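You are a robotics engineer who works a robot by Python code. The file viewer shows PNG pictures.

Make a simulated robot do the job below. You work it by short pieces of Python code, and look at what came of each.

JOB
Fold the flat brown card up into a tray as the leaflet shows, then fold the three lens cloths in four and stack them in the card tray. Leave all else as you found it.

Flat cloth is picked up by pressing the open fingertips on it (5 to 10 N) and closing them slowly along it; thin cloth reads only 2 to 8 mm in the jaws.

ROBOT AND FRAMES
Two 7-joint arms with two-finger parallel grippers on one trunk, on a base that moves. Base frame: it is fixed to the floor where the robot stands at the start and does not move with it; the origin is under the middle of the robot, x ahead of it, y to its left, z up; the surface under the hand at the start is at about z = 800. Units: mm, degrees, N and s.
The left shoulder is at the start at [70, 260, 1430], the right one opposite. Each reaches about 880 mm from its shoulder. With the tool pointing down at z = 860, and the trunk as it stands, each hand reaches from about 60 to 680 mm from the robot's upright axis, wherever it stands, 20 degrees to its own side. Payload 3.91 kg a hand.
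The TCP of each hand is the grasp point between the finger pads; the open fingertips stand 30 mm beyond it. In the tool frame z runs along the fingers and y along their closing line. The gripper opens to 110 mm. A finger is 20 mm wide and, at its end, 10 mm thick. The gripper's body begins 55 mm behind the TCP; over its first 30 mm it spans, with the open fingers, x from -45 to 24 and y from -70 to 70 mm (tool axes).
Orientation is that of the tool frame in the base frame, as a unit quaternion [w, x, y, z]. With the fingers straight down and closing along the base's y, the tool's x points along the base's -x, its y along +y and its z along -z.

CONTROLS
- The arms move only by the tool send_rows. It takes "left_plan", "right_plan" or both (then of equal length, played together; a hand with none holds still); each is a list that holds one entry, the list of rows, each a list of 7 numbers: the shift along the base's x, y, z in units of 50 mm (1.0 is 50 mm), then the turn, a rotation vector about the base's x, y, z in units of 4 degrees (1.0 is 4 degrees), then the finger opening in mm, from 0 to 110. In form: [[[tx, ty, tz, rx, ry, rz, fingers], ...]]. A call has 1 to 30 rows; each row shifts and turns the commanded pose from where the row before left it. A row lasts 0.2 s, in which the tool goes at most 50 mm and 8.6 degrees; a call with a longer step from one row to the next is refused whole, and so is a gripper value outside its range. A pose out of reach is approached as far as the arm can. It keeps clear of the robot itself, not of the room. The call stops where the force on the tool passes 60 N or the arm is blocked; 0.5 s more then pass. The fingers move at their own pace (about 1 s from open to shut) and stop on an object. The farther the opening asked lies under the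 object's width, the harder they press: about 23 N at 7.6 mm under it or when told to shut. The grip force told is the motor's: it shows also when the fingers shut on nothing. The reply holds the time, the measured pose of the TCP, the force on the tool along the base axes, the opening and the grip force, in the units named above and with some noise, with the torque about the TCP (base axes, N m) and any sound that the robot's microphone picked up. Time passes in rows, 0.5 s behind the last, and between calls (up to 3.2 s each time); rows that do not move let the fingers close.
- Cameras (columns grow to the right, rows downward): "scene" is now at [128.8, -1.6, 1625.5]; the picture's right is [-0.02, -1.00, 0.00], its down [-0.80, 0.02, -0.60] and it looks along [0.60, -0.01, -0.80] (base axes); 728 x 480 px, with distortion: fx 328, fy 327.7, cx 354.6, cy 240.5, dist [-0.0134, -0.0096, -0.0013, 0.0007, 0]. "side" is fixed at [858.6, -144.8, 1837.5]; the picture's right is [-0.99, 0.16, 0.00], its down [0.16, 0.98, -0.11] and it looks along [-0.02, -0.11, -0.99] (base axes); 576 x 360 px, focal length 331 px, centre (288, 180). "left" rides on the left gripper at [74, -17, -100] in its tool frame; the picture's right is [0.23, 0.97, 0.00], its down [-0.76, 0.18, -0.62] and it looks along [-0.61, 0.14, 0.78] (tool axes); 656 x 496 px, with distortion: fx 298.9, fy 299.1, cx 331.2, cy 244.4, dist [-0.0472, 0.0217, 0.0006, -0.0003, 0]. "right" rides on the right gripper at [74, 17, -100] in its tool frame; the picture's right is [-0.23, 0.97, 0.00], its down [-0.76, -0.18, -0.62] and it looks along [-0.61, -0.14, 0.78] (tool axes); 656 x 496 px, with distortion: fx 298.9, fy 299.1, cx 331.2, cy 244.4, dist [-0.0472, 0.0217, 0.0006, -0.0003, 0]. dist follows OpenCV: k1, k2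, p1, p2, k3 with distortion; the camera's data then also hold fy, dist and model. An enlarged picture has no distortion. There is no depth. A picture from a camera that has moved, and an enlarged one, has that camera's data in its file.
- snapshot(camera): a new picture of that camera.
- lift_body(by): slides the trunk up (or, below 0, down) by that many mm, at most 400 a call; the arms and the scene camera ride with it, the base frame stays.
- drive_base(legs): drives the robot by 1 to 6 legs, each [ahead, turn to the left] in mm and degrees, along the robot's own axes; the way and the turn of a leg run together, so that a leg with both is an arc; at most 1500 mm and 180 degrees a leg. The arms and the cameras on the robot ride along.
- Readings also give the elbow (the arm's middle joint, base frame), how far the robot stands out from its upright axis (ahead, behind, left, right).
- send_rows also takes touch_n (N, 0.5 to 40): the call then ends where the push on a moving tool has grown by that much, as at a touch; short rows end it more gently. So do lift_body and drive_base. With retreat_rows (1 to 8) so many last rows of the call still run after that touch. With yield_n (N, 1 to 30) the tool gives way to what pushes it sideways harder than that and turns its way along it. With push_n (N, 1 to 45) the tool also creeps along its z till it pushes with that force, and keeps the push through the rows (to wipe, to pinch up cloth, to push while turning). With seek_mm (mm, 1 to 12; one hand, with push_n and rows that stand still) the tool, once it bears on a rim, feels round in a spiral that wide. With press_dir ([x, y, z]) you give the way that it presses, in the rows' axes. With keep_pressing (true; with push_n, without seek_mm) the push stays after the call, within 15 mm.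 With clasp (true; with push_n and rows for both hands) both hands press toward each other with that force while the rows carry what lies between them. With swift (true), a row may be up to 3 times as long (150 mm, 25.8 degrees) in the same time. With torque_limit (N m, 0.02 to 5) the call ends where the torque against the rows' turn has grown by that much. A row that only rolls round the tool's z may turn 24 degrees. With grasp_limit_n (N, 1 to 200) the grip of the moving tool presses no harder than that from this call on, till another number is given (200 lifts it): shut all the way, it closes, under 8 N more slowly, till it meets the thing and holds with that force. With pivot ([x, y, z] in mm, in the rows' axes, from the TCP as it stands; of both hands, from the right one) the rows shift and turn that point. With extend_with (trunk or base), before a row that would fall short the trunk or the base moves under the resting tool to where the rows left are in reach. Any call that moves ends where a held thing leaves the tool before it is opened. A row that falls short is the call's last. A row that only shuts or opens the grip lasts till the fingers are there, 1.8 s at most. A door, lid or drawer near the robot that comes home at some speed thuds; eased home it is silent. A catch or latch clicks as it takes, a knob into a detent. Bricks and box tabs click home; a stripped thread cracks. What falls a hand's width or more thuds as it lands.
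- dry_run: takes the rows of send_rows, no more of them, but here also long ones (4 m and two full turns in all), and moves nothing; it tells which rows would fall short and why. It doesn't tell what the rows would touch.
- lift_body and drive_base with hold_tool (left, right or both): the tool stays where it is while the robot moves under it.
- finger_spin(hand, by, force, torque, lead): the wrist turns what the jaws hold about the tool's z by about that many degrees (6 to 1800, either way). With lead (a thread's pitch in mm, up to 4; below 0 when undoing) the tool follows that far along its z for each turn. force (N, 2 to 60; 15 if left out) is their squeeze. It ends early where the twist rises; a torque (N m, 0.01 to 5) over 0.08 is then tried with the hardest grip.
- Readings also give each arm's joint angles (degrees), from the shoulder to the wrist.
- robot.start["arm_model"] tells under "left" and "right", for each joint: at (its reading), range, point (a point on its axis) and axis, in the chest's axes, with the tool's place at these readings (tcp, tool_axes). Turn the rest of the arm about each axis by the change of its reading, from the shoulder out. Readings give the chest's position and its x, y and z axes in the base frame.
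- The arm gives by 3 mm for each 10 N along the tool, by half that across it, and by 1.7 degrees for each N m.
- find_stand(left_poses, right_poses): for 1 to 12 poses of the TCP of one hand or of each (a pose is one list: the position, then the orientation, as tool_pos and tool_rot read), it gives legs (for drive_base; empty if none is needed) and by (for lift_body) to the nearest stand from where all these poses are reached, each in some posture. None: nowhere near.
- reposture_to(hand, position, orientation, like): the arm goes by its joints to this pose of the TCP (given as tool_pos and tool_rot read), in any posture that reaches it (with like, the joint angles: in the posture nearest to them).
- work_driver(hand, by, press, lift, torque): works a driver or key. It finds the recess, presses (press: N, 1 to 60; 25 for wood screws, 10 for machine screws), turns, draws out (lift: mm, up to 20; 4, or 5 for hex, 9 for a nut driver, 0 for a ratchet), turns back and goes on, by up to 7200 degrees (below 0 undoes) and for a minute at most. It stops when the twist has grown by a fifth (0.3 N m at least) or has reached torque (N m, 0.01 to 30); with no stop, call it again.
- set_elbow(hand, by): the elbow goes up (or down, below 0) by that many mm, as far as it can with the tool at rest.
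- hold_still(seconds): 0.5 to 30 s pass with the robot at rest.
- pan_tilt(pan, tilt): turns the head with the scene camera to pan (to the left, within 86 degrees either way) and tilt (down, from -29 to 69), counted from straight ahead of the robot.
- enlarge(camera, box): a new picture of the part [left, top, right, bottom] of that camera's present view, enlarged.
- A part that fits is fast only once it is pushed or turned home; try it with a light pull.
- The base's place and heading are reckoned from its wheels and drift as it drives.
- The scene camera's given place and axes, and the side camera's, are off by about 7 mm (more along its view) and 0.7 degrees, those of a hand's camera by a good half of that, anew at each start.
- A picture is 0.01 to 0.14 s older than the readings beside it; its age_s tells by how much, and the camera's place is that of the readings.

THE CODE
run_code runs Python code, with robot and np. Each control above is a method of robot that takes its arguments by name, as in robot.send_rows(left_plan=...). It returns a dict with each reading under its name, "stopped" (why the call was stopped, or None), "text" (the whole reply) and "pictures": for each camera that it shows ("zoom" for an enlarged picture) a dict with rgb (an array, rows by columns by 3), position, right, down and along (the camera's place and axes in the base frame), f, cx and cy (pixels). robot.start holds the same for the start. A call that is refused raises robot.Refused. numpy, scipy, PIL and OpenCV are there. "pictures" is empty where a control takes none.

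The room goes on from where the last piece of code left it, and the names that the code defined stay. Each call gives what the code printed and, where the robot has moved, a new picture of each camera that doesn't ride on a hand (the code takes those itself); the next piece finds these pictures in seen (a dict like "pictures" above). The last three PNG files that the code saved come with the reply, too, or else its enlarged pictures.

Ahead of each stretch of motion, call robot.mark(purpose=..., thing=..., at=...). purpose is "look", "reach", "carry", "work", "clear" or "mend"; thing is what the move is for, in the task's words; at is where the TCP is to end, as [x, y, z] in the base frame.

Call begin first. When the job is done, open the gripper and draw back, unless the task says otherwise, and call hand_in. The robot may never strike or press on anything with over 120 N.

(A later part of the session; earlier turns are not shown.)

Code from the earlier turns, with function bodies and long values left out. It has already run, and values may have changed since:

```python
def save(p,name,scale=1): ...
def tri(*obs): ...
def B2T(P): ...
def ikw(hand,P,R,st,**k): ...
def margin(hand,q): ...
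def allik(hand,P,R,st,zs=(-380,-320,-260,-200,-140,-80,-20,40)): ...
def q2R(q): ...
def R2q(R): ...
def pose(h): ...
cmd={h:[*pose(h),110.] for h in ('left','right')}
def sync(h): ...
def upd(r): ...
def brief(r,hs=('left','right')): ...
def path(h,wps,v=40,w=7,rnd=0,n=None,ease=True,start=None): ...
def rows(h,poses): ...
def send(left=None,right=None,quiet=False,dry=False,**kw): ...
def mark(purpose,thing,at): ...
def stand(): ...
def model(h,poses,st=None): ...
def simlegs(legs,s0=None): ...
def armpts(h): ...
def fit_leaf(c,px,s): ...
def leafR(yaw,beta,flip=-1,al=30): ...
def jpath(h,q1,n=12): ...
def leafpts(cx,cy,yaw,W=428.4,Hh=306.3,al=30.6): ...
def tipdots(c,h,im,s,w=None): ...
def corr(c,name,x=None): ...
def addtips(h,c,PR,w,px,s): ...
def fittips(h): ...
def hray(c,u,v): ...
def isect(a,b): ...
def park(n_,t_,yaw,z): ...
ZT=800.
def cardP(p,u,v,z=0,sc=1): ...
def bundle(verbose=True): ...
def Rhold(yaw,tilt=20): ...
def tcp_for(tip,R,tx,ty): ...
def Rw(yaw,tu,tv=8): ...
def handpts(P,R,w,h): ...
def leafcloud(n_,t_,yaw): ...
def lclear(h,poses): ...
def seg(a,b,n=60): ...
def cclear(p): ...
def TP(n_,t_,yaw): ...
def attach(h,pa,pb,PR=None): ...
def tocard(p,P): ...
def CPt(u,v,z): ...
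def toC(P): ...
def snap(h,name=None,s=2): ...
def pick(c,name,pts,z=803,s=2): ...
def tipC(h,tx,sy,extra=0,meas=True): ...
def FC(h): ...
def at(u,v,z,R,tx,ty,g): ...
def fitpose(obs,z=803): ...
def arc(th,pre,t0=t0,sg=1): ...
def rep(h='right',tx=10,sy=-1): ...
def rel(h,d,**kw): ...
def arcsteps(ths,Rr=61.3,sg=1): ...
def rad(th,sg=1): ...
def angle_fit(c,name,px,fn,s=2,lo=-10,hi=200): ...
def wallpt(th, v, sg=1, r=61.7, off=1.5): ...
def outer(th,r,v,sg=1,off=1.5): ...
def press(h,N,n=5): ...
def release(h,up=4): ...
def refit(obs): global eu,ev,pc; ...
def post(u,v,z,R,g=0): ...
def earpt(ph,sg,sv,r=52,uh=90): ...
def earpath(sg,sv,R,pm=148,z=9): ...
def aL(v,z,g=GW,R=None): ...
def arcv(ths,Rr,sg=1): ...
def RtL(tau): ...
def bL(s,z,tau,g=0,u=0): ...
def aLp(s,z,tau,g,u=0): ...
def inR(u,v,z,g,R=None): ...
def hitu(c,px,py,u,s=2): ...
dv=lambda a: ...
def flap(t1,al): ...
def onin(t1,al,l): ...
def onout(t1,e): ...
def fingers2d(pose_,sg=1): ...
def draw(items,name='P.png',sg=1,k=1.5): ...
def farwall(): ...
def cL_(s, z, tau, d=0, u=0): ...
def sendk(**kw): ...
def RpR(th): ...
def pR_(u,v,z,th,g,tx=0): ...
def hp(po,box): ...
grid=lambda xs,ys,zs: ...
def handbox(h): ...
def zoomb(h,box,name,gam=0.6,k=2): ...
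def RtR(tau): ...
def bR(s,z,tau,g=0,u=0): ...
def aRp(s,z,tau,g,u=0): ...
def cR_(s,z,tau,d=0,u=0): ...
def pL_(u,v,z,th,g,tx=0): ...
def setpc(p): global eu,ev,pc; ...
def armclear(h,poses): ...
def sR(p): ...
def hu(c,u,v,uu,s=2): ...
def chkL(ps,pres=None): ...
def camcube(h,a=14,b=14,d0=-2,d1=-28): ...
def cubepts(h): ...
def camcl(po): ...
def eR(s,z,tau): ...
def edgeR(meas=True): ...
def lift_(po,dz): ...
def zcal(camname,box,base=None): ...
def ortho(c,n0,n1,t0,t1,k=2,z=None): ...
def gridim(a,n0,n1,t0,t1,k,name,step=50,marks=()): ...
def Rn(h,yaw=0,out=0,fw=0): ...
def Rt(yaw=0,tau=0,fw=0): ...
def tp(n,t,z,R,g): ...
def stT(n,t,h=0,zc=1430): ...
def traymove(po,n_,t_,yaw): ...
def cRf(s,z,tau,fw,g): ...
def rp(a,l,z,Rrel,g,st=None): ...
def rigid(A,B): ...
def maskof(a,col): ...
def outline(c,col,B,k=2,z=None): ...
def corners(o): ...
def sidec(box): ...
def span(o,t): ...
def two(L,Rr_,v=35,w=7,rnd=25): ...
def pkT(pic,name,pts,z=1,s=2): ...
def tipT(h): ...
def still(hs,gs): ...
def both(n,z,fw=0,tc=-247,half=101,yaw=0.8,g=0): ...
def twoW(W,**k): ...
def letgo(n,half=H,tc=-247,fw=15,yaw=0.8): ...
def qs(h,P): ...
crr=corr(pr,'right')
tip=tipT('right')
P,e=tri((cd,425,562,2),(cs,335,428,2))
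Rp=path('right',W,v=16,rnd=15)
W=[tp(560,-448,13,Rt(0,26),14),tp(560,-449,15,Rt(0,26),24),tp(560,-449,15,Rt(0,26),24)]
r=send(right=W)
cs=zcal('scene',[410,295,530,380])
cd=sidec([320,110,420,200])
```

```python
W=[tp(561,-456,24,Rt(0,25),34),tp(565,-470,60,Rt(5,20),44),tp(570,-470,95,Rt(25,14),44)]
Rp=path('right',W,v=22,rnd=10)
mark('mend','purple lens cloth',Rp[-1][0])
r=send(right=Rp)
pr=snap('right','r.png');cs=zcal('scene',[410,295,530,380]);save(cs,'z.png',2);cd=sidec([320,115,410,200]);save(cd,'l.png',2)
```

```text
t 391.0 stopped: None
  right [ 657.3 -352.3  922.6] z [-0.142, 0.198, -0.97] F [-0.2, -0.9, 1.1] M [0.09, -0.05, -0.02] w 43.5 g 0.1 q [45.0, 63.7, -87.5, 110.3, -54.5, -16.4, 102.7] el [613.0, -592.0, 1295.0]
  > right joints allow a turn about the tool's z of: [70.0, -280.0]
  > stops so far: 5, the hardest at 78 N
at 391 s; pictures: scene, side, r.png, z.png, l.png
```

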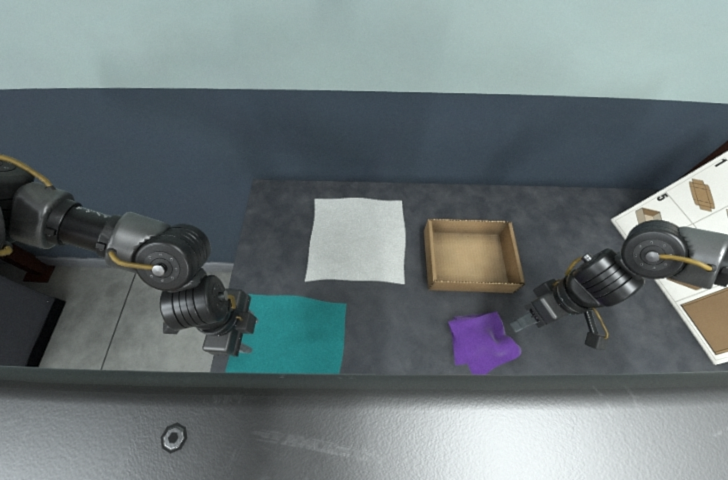

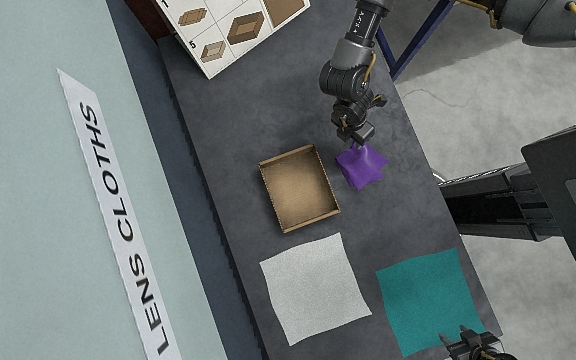

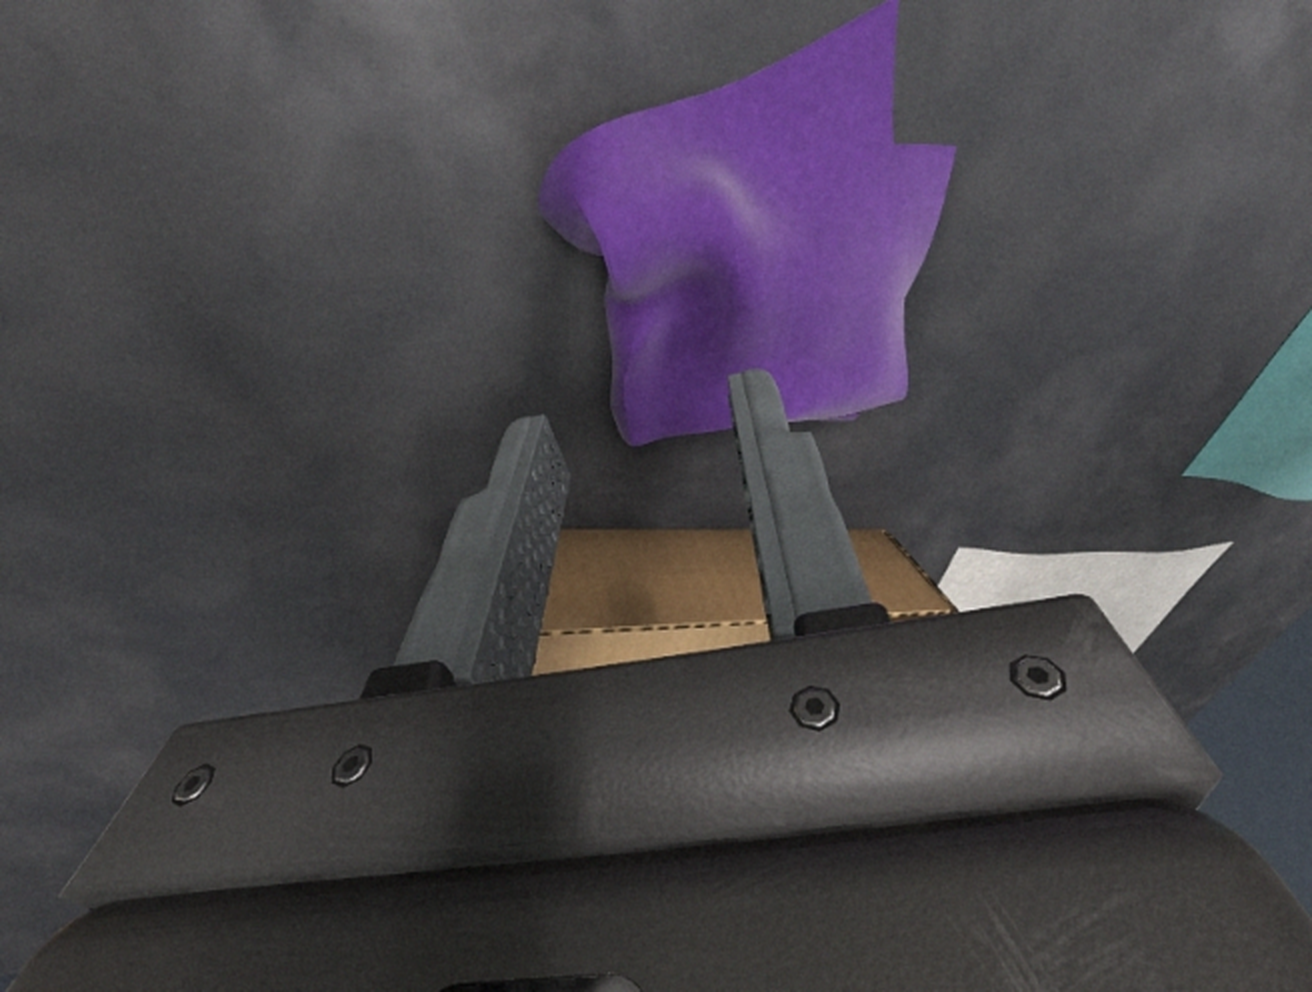

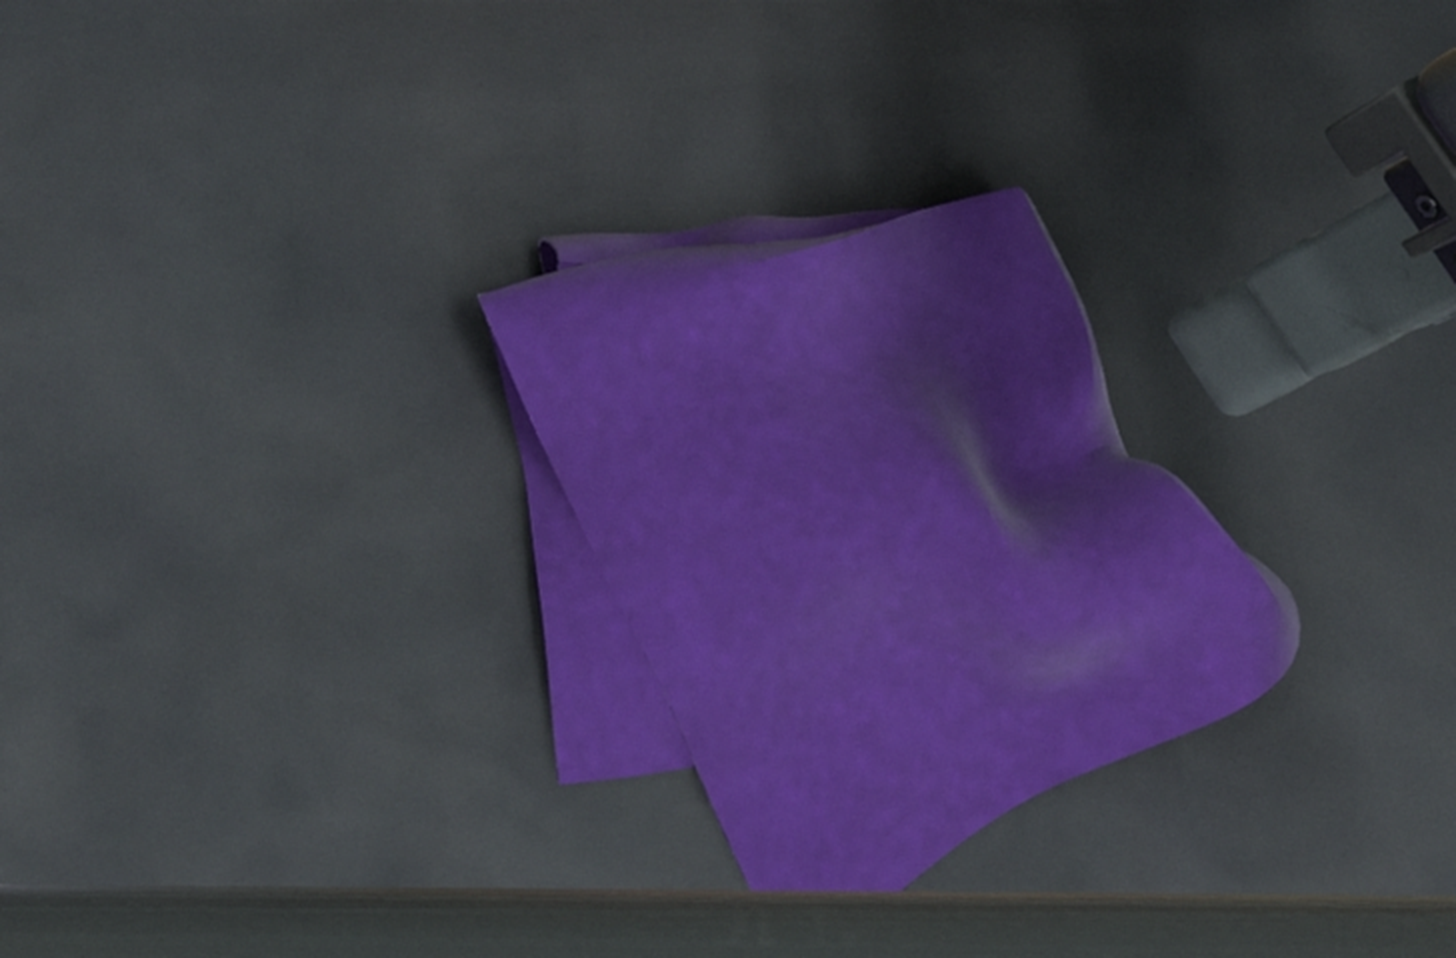

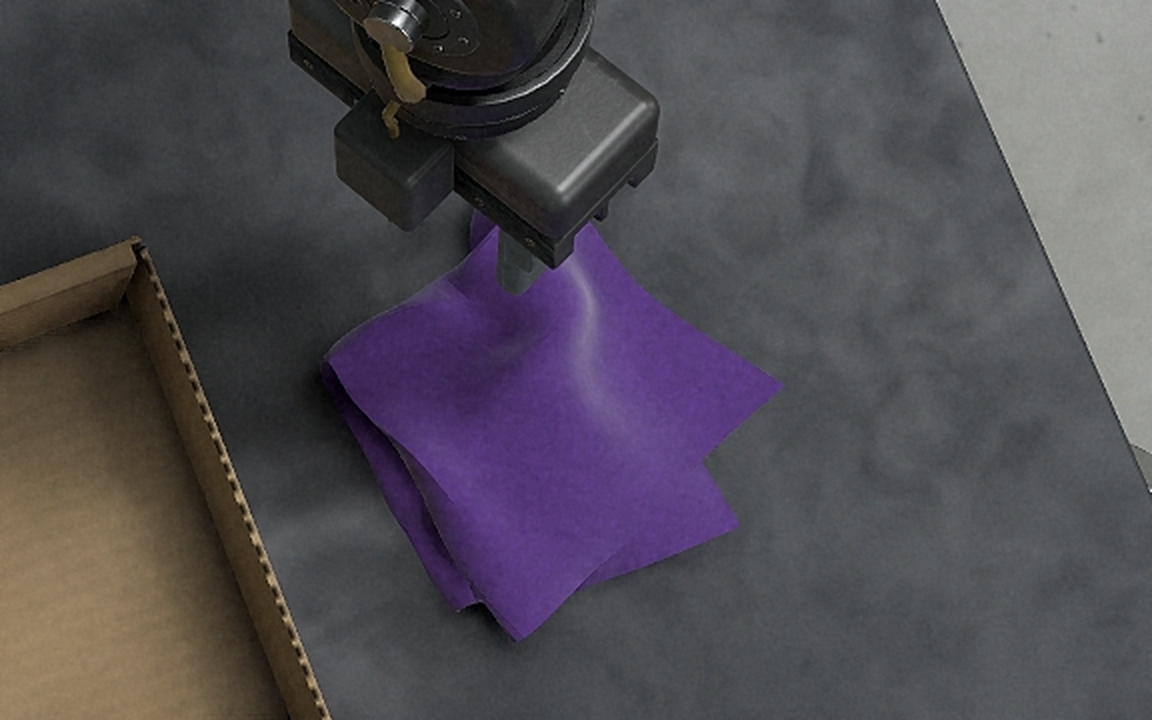

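```python
crr=corr(pr,'right')
def T3(*o): P,e=tri(*o);return (B2T(P)-[0,0,ZT]).round(1).tolist(),e
print('upper end',T3((cs,478,293,2),(cd,520,641,2),(crr,905,400,2)))
print('lower end',T3((cs,541,240,2),(cd,458,611,2)))
print('centre',T3((cs,1025,188,2),(cd,325,362,2),(crr,635,445,2)))
print('top corner',T3((cd,783,386,2),(crr,897,0,2)))
print('low corner',T3((cs,559,783,2),(cd,739,526,2),(crr,956,147,2)))
zoomb('scene',[440,308,480,340],'z.png',0.6,2);zoomb('side',[340,170,380,196],'l.png',0.6,2);zoomb('right',[380,120,480,220],'r.png',0.6,2)
```

```text
upper end ([588.9, -329.6, 16.2], [0.9, 1.0, 0.5])
lower end ([603.7, -347.2, 8.3], [0.9, 0.9])
centre ([616.3, -449.9, 19.0], [0.3, 0.5, 0.5])
top corner ([456.4, -383.5, -0.8], [0.9, 0.9])
low corner ([492.0, -340.5, -0.8], [0.5, 0.7, 0.4])
at 391 s; pictures: z.png, l.png, r.png
```

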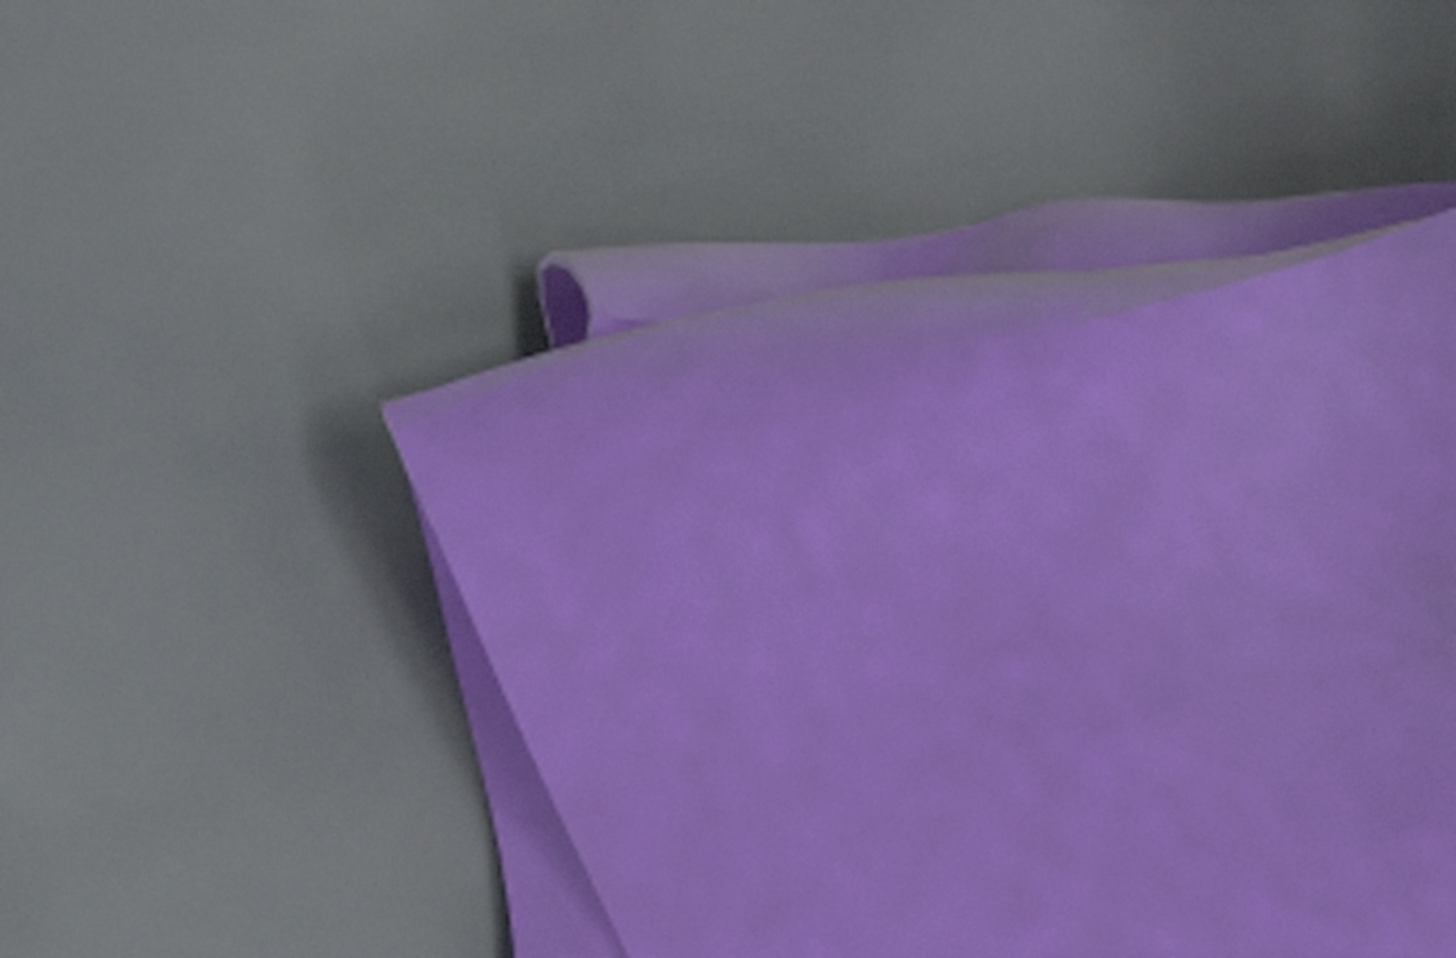

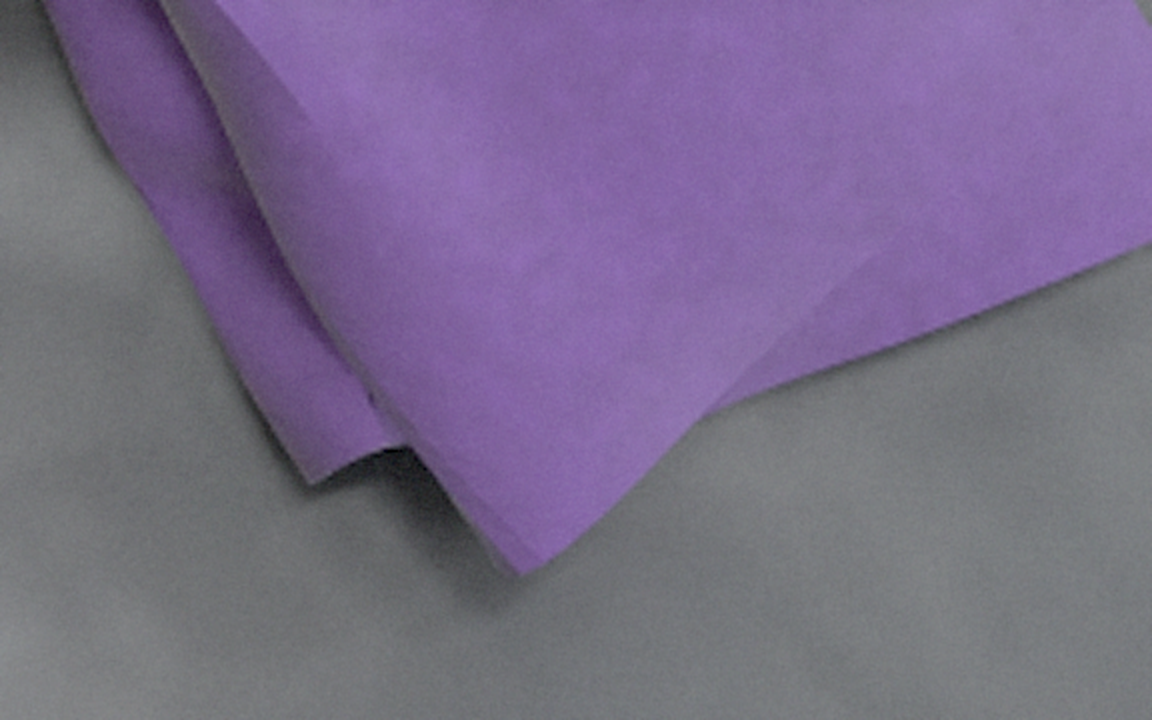

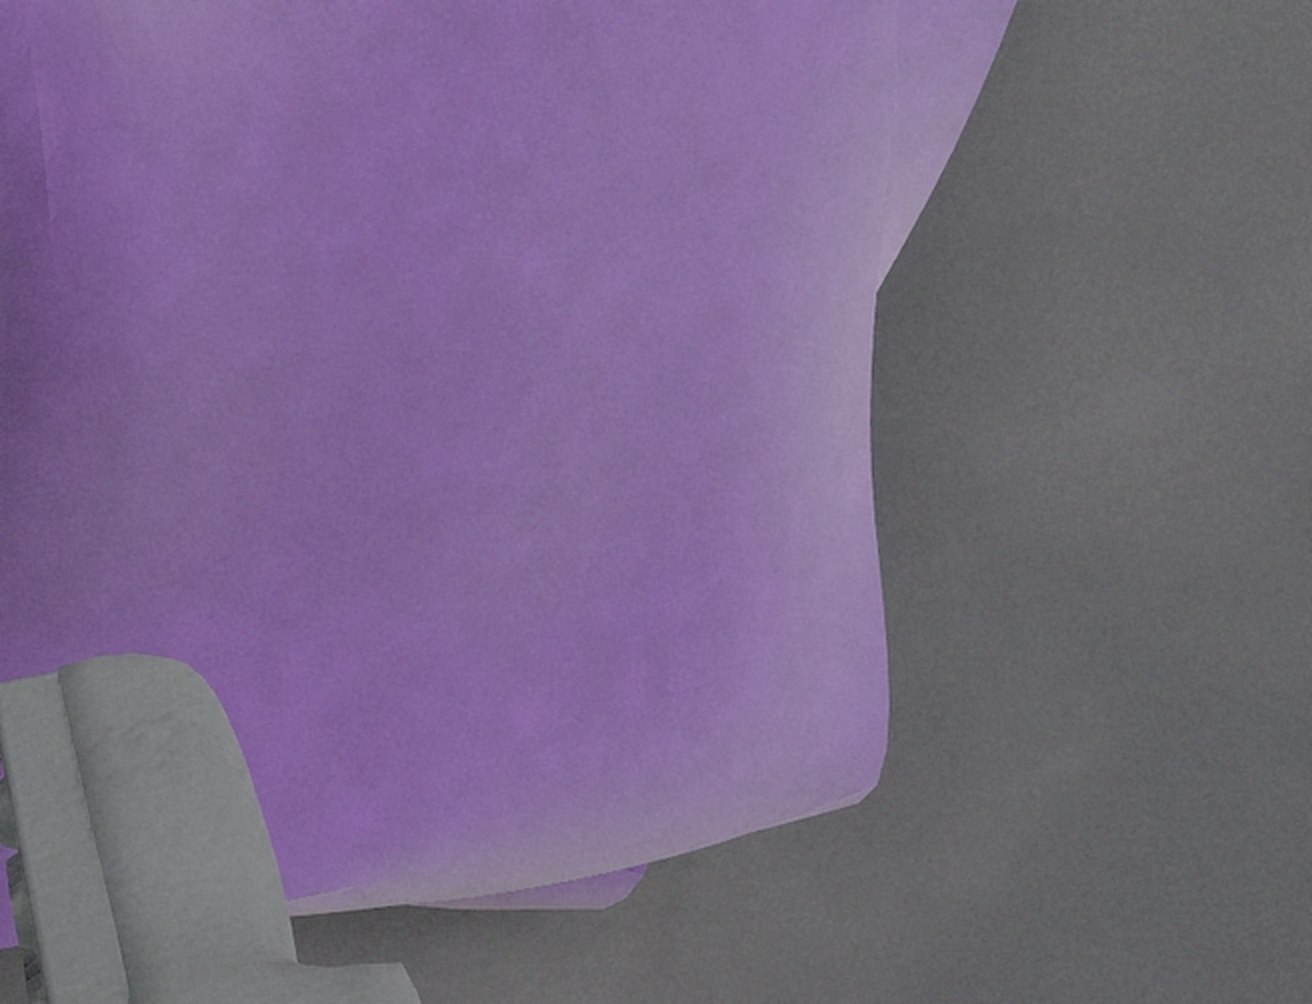

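```python
Ry=Rt(13)
W=[tp(586,-365,60,Rt(14,3),36),tp(587,-356,22,Ry,36),tp(587,-356,11,Ry,36)]
Rp=path('right',W,v=22,rnd=10)
mark('mend','purple lens cloth',Rp[-1][0])
r=send(right=Rp,quiet=True);print(r['stopped'],tipT('right'),r['right_wrist_force'])
pr=snap('right','l.png')
r=send(**still(('right',),[36]*5+[31,26,21,15,0,0,0]),push_n=6)
print(tipT('right'))
pr=snap('right','r.png')
```

```text
None [ 587.  -356.6    9.8] [0.0, -0.9, 1.2]
t 397.4 stopped: None
  right [ 645.9 -230.6  834.7] z [-0.002, -0.002, -1.0] F [-1.0, -0.4, 6.2] M [0.13, 0.05, -0.01] w 7.4 g 18.8 q [41.4, 37.1, -92.1, 99.1, -59.9, -41.7, 129.7] el [655.0, -457.0, 1190.0]
  > right joints allow a turn about the tool's z of: [50.0, -320.0]
  > stops so far: 5, the hardest at 78 N
[ 586.3 -355.8    4.7]
at 397 s; pictures: scene, side, l.png, r.png
```

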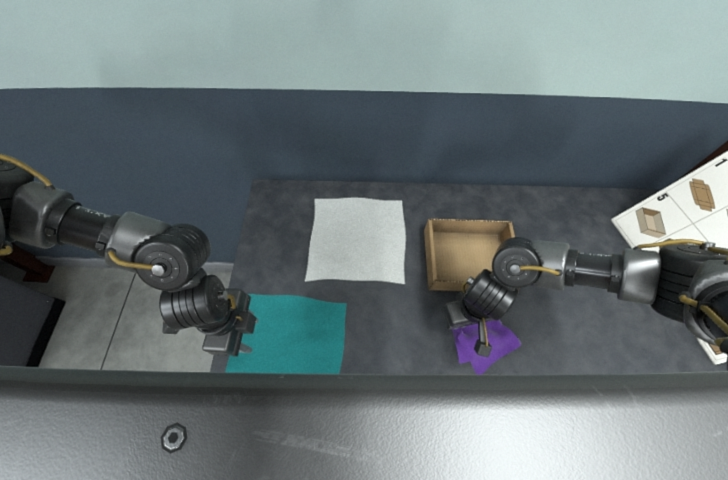

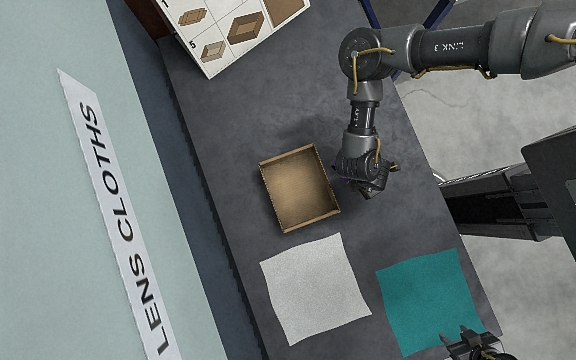

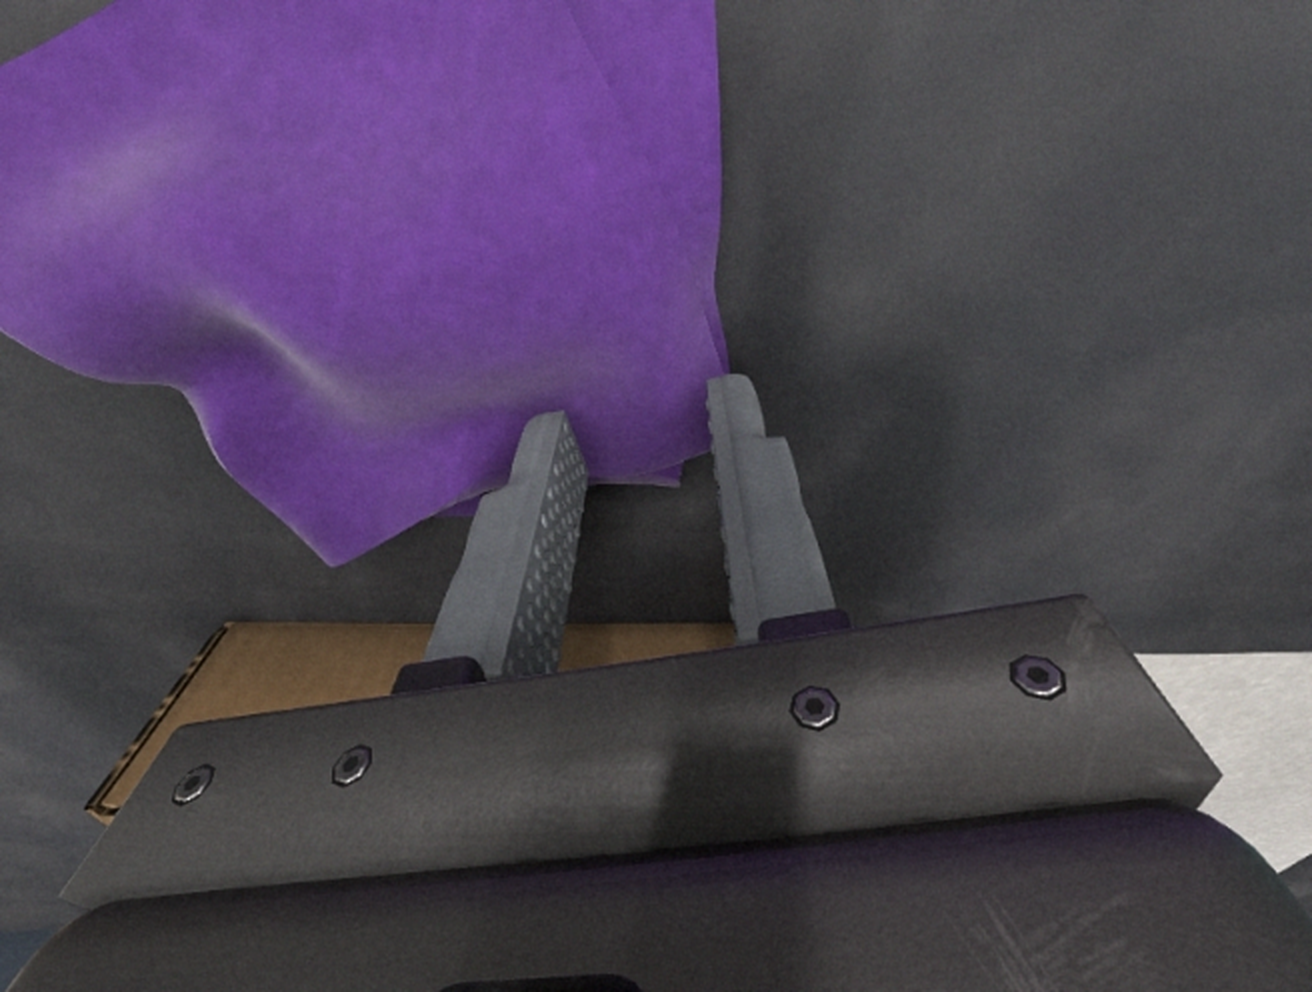

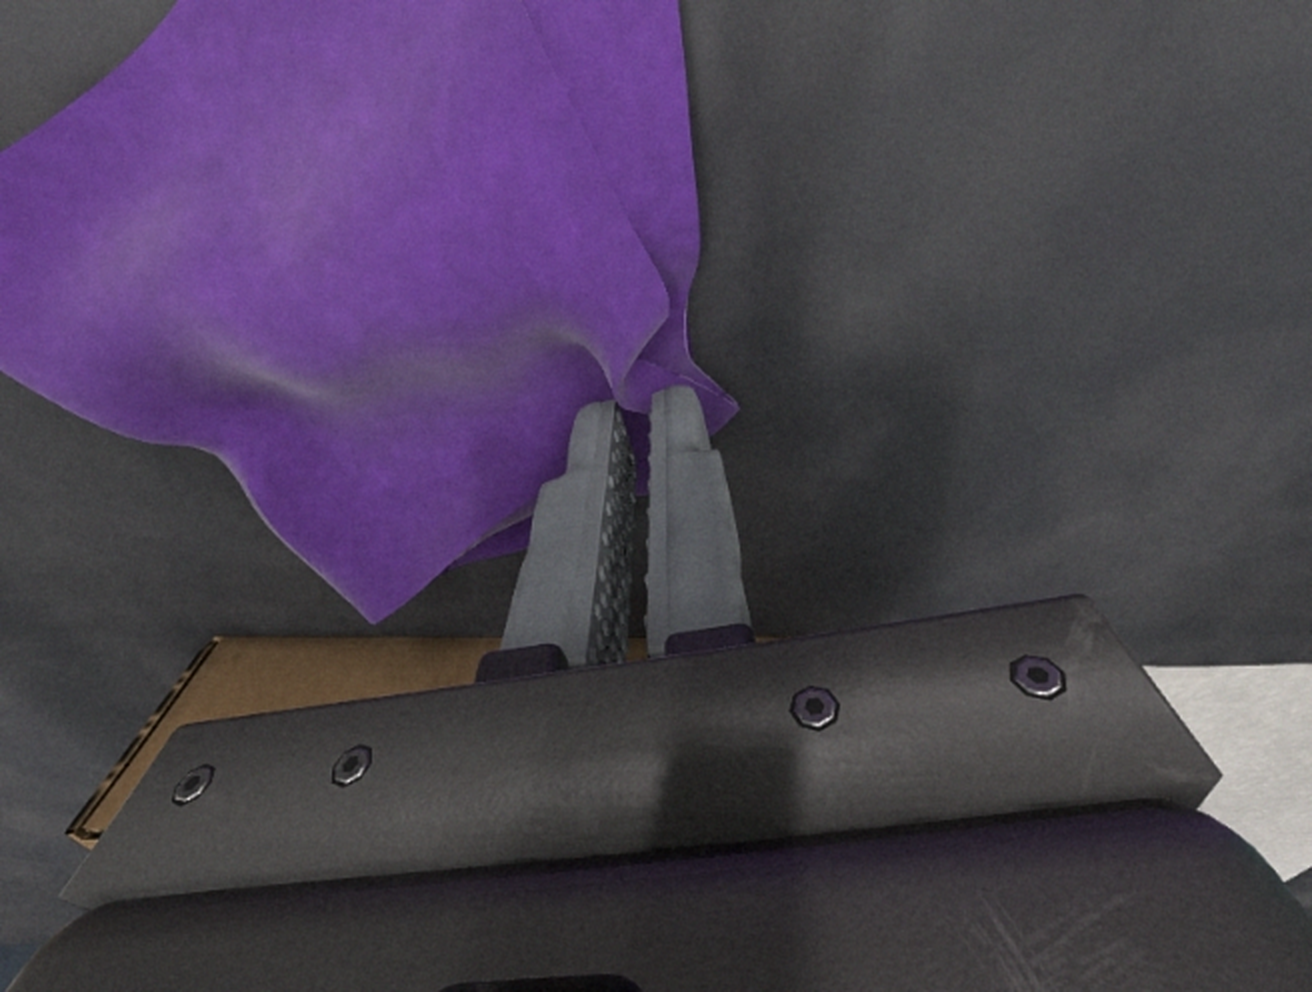

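```python
cmd['right'][2]=0
W=[tp(588,-360,30,Rt(12,3),0),tp(594,-395,80,Rt(8,12),0),tp(598,-450,108,Rt(4,22),0)]
Rp=path('right',W,v=18,rnd=15)
mark('mend','purple lens cloth',Rp[-1][0])
r=send(right=Rp)
pr=snap('right','r.png');cs=zcal('scene',[410,280,560,380]);save(cs,'z.png',2);cd=sidec([310,105,420,205]);save(cd,'l.png',2)
```

```text
t 400.1 stopped: None
  right [ 680.3 -332.4  934.4] z [-0.095, 0.362, -0.928] F [-0.6, -0.5, 0.9] M [0.02, -0.09, -0.03] w 1.9 g 6.2 q [40.5, 65.8, -80.5, 108.9, -47.9, -9.6, 117.1] el [598.0, -603.0, 1296.0]
  > right joints allow a turn about the tool's z of: [50.0, -290.0]
  > stops so far: 5, the hardest at 78 N
at 401 s; pictures: scene, side, r.png, z.png, l.png
```

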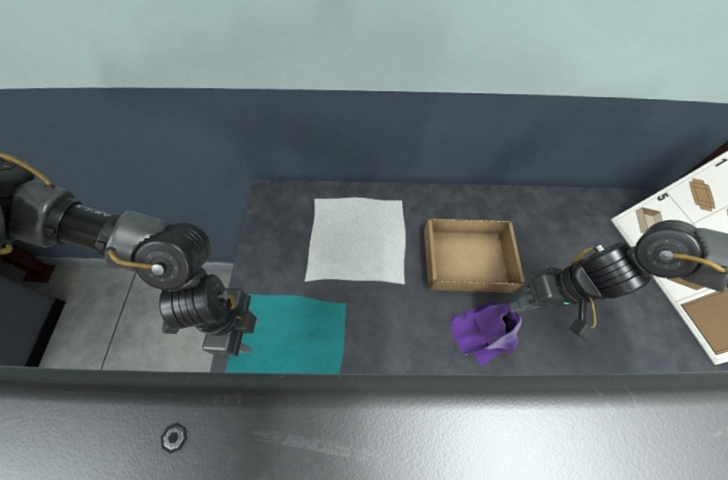

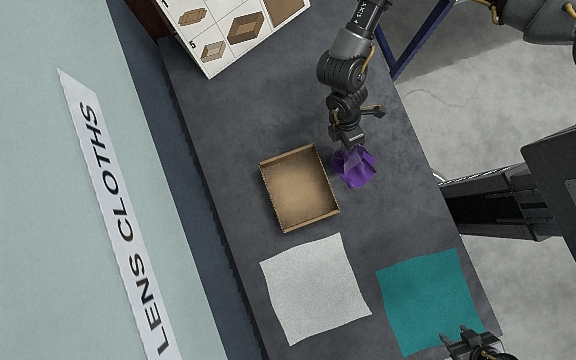

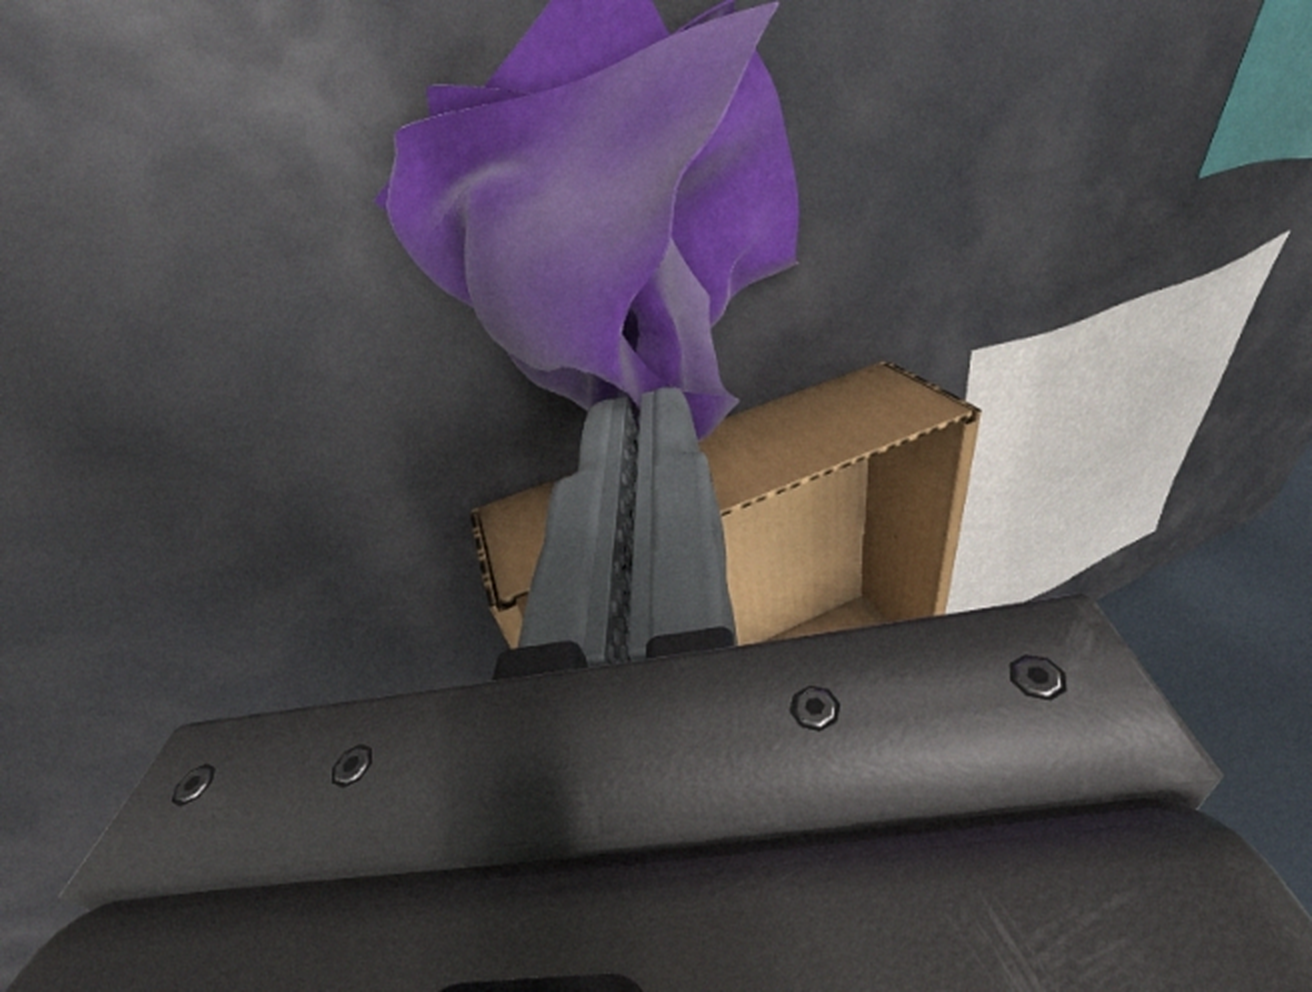

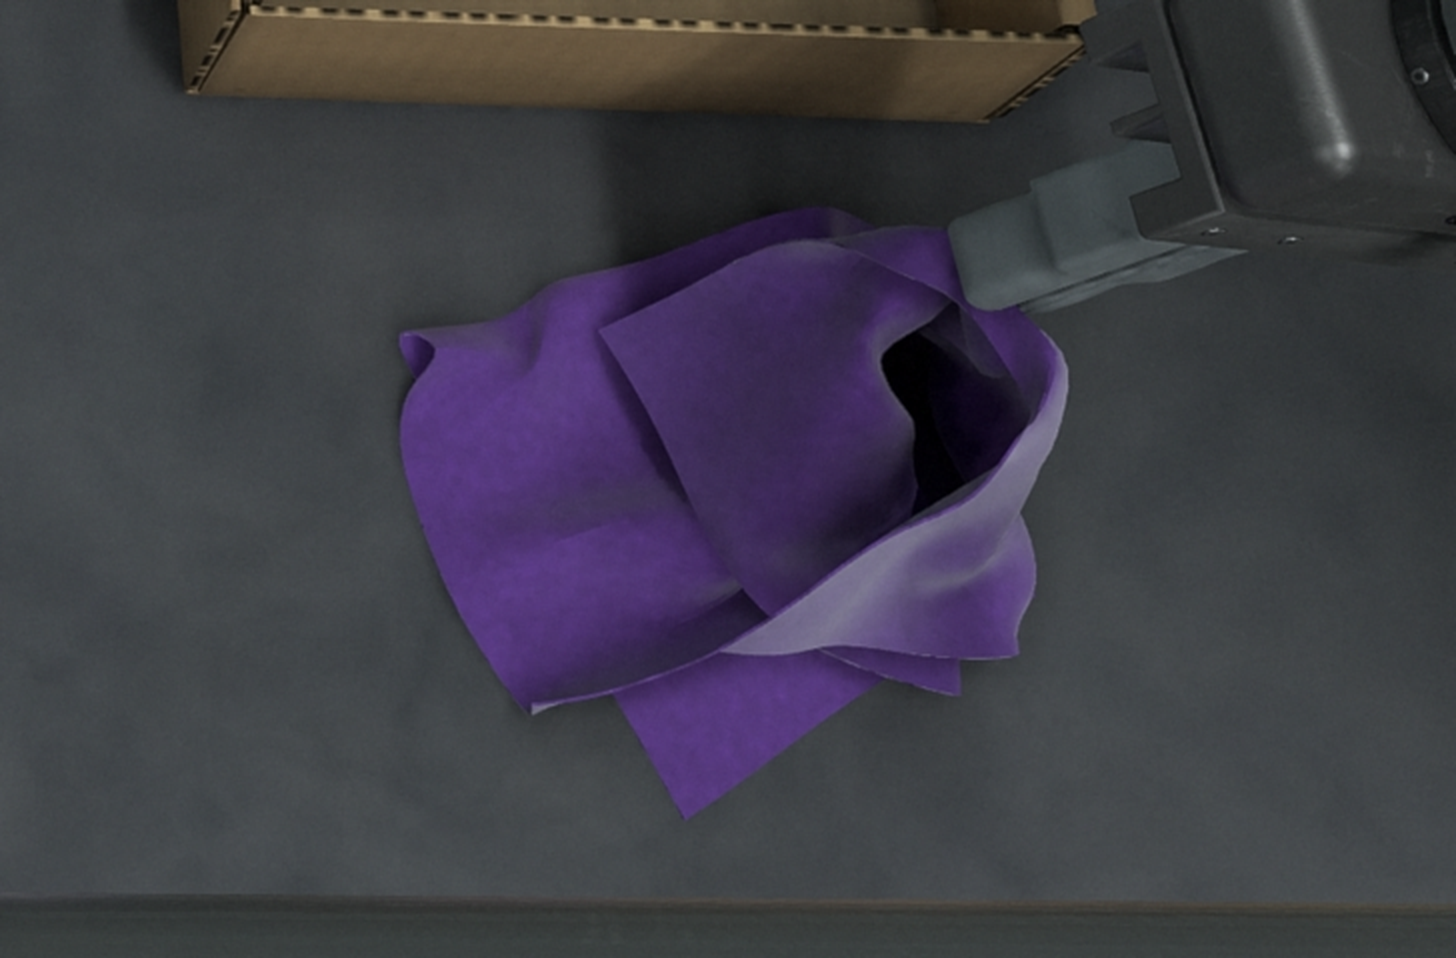

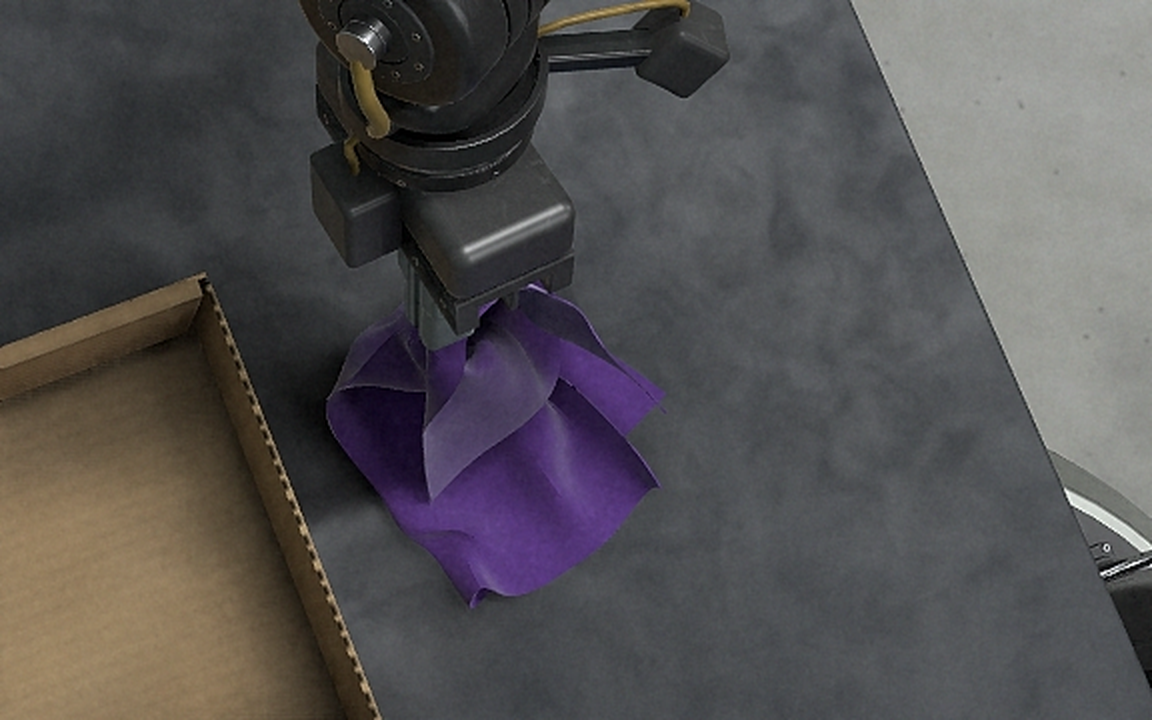

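```python
W=[tp(600,-505,92,Rt(2,30),0),tp(600,-555,55,Rt(0,36),0)]
Rp=path('right',W,v=18,rnd=15);print(armclear('right',[Rp[-1]]))
mark('mend','purple lens cloth',Rp[-1][0])
r=send(right=Rp)
pr=snap('right','r.png');cs=zcal('scene',[420,280,580,380]);save(cs,'z.png',2);cd=sidec([300,85,420,205]);save(cd,'l.png',2)
```

```text
[(238, 254, np.float64(0.0), 77, -37, 96)]
t 402.8 stopped: None
  right [ 703.7 -441.4  877.1] z [-0.112, 0.579, -0.808] F [-0.3, -0.6, 1.3] M [-0.04, -0.05, -0.02] w 1.9 g 5.8 q [33.8, 66.8, -83.2, 77.2, -36.2, 26.2, 97.0] el [579.0, -610.0, 1286.0]
  > right joints allow a turn about the tool's z of: [80.0, -290.0]
  > stops so far: 5, the hardest at 78 N
at 403 s; pictures: scene, side, r.png, z.png, l.png
```

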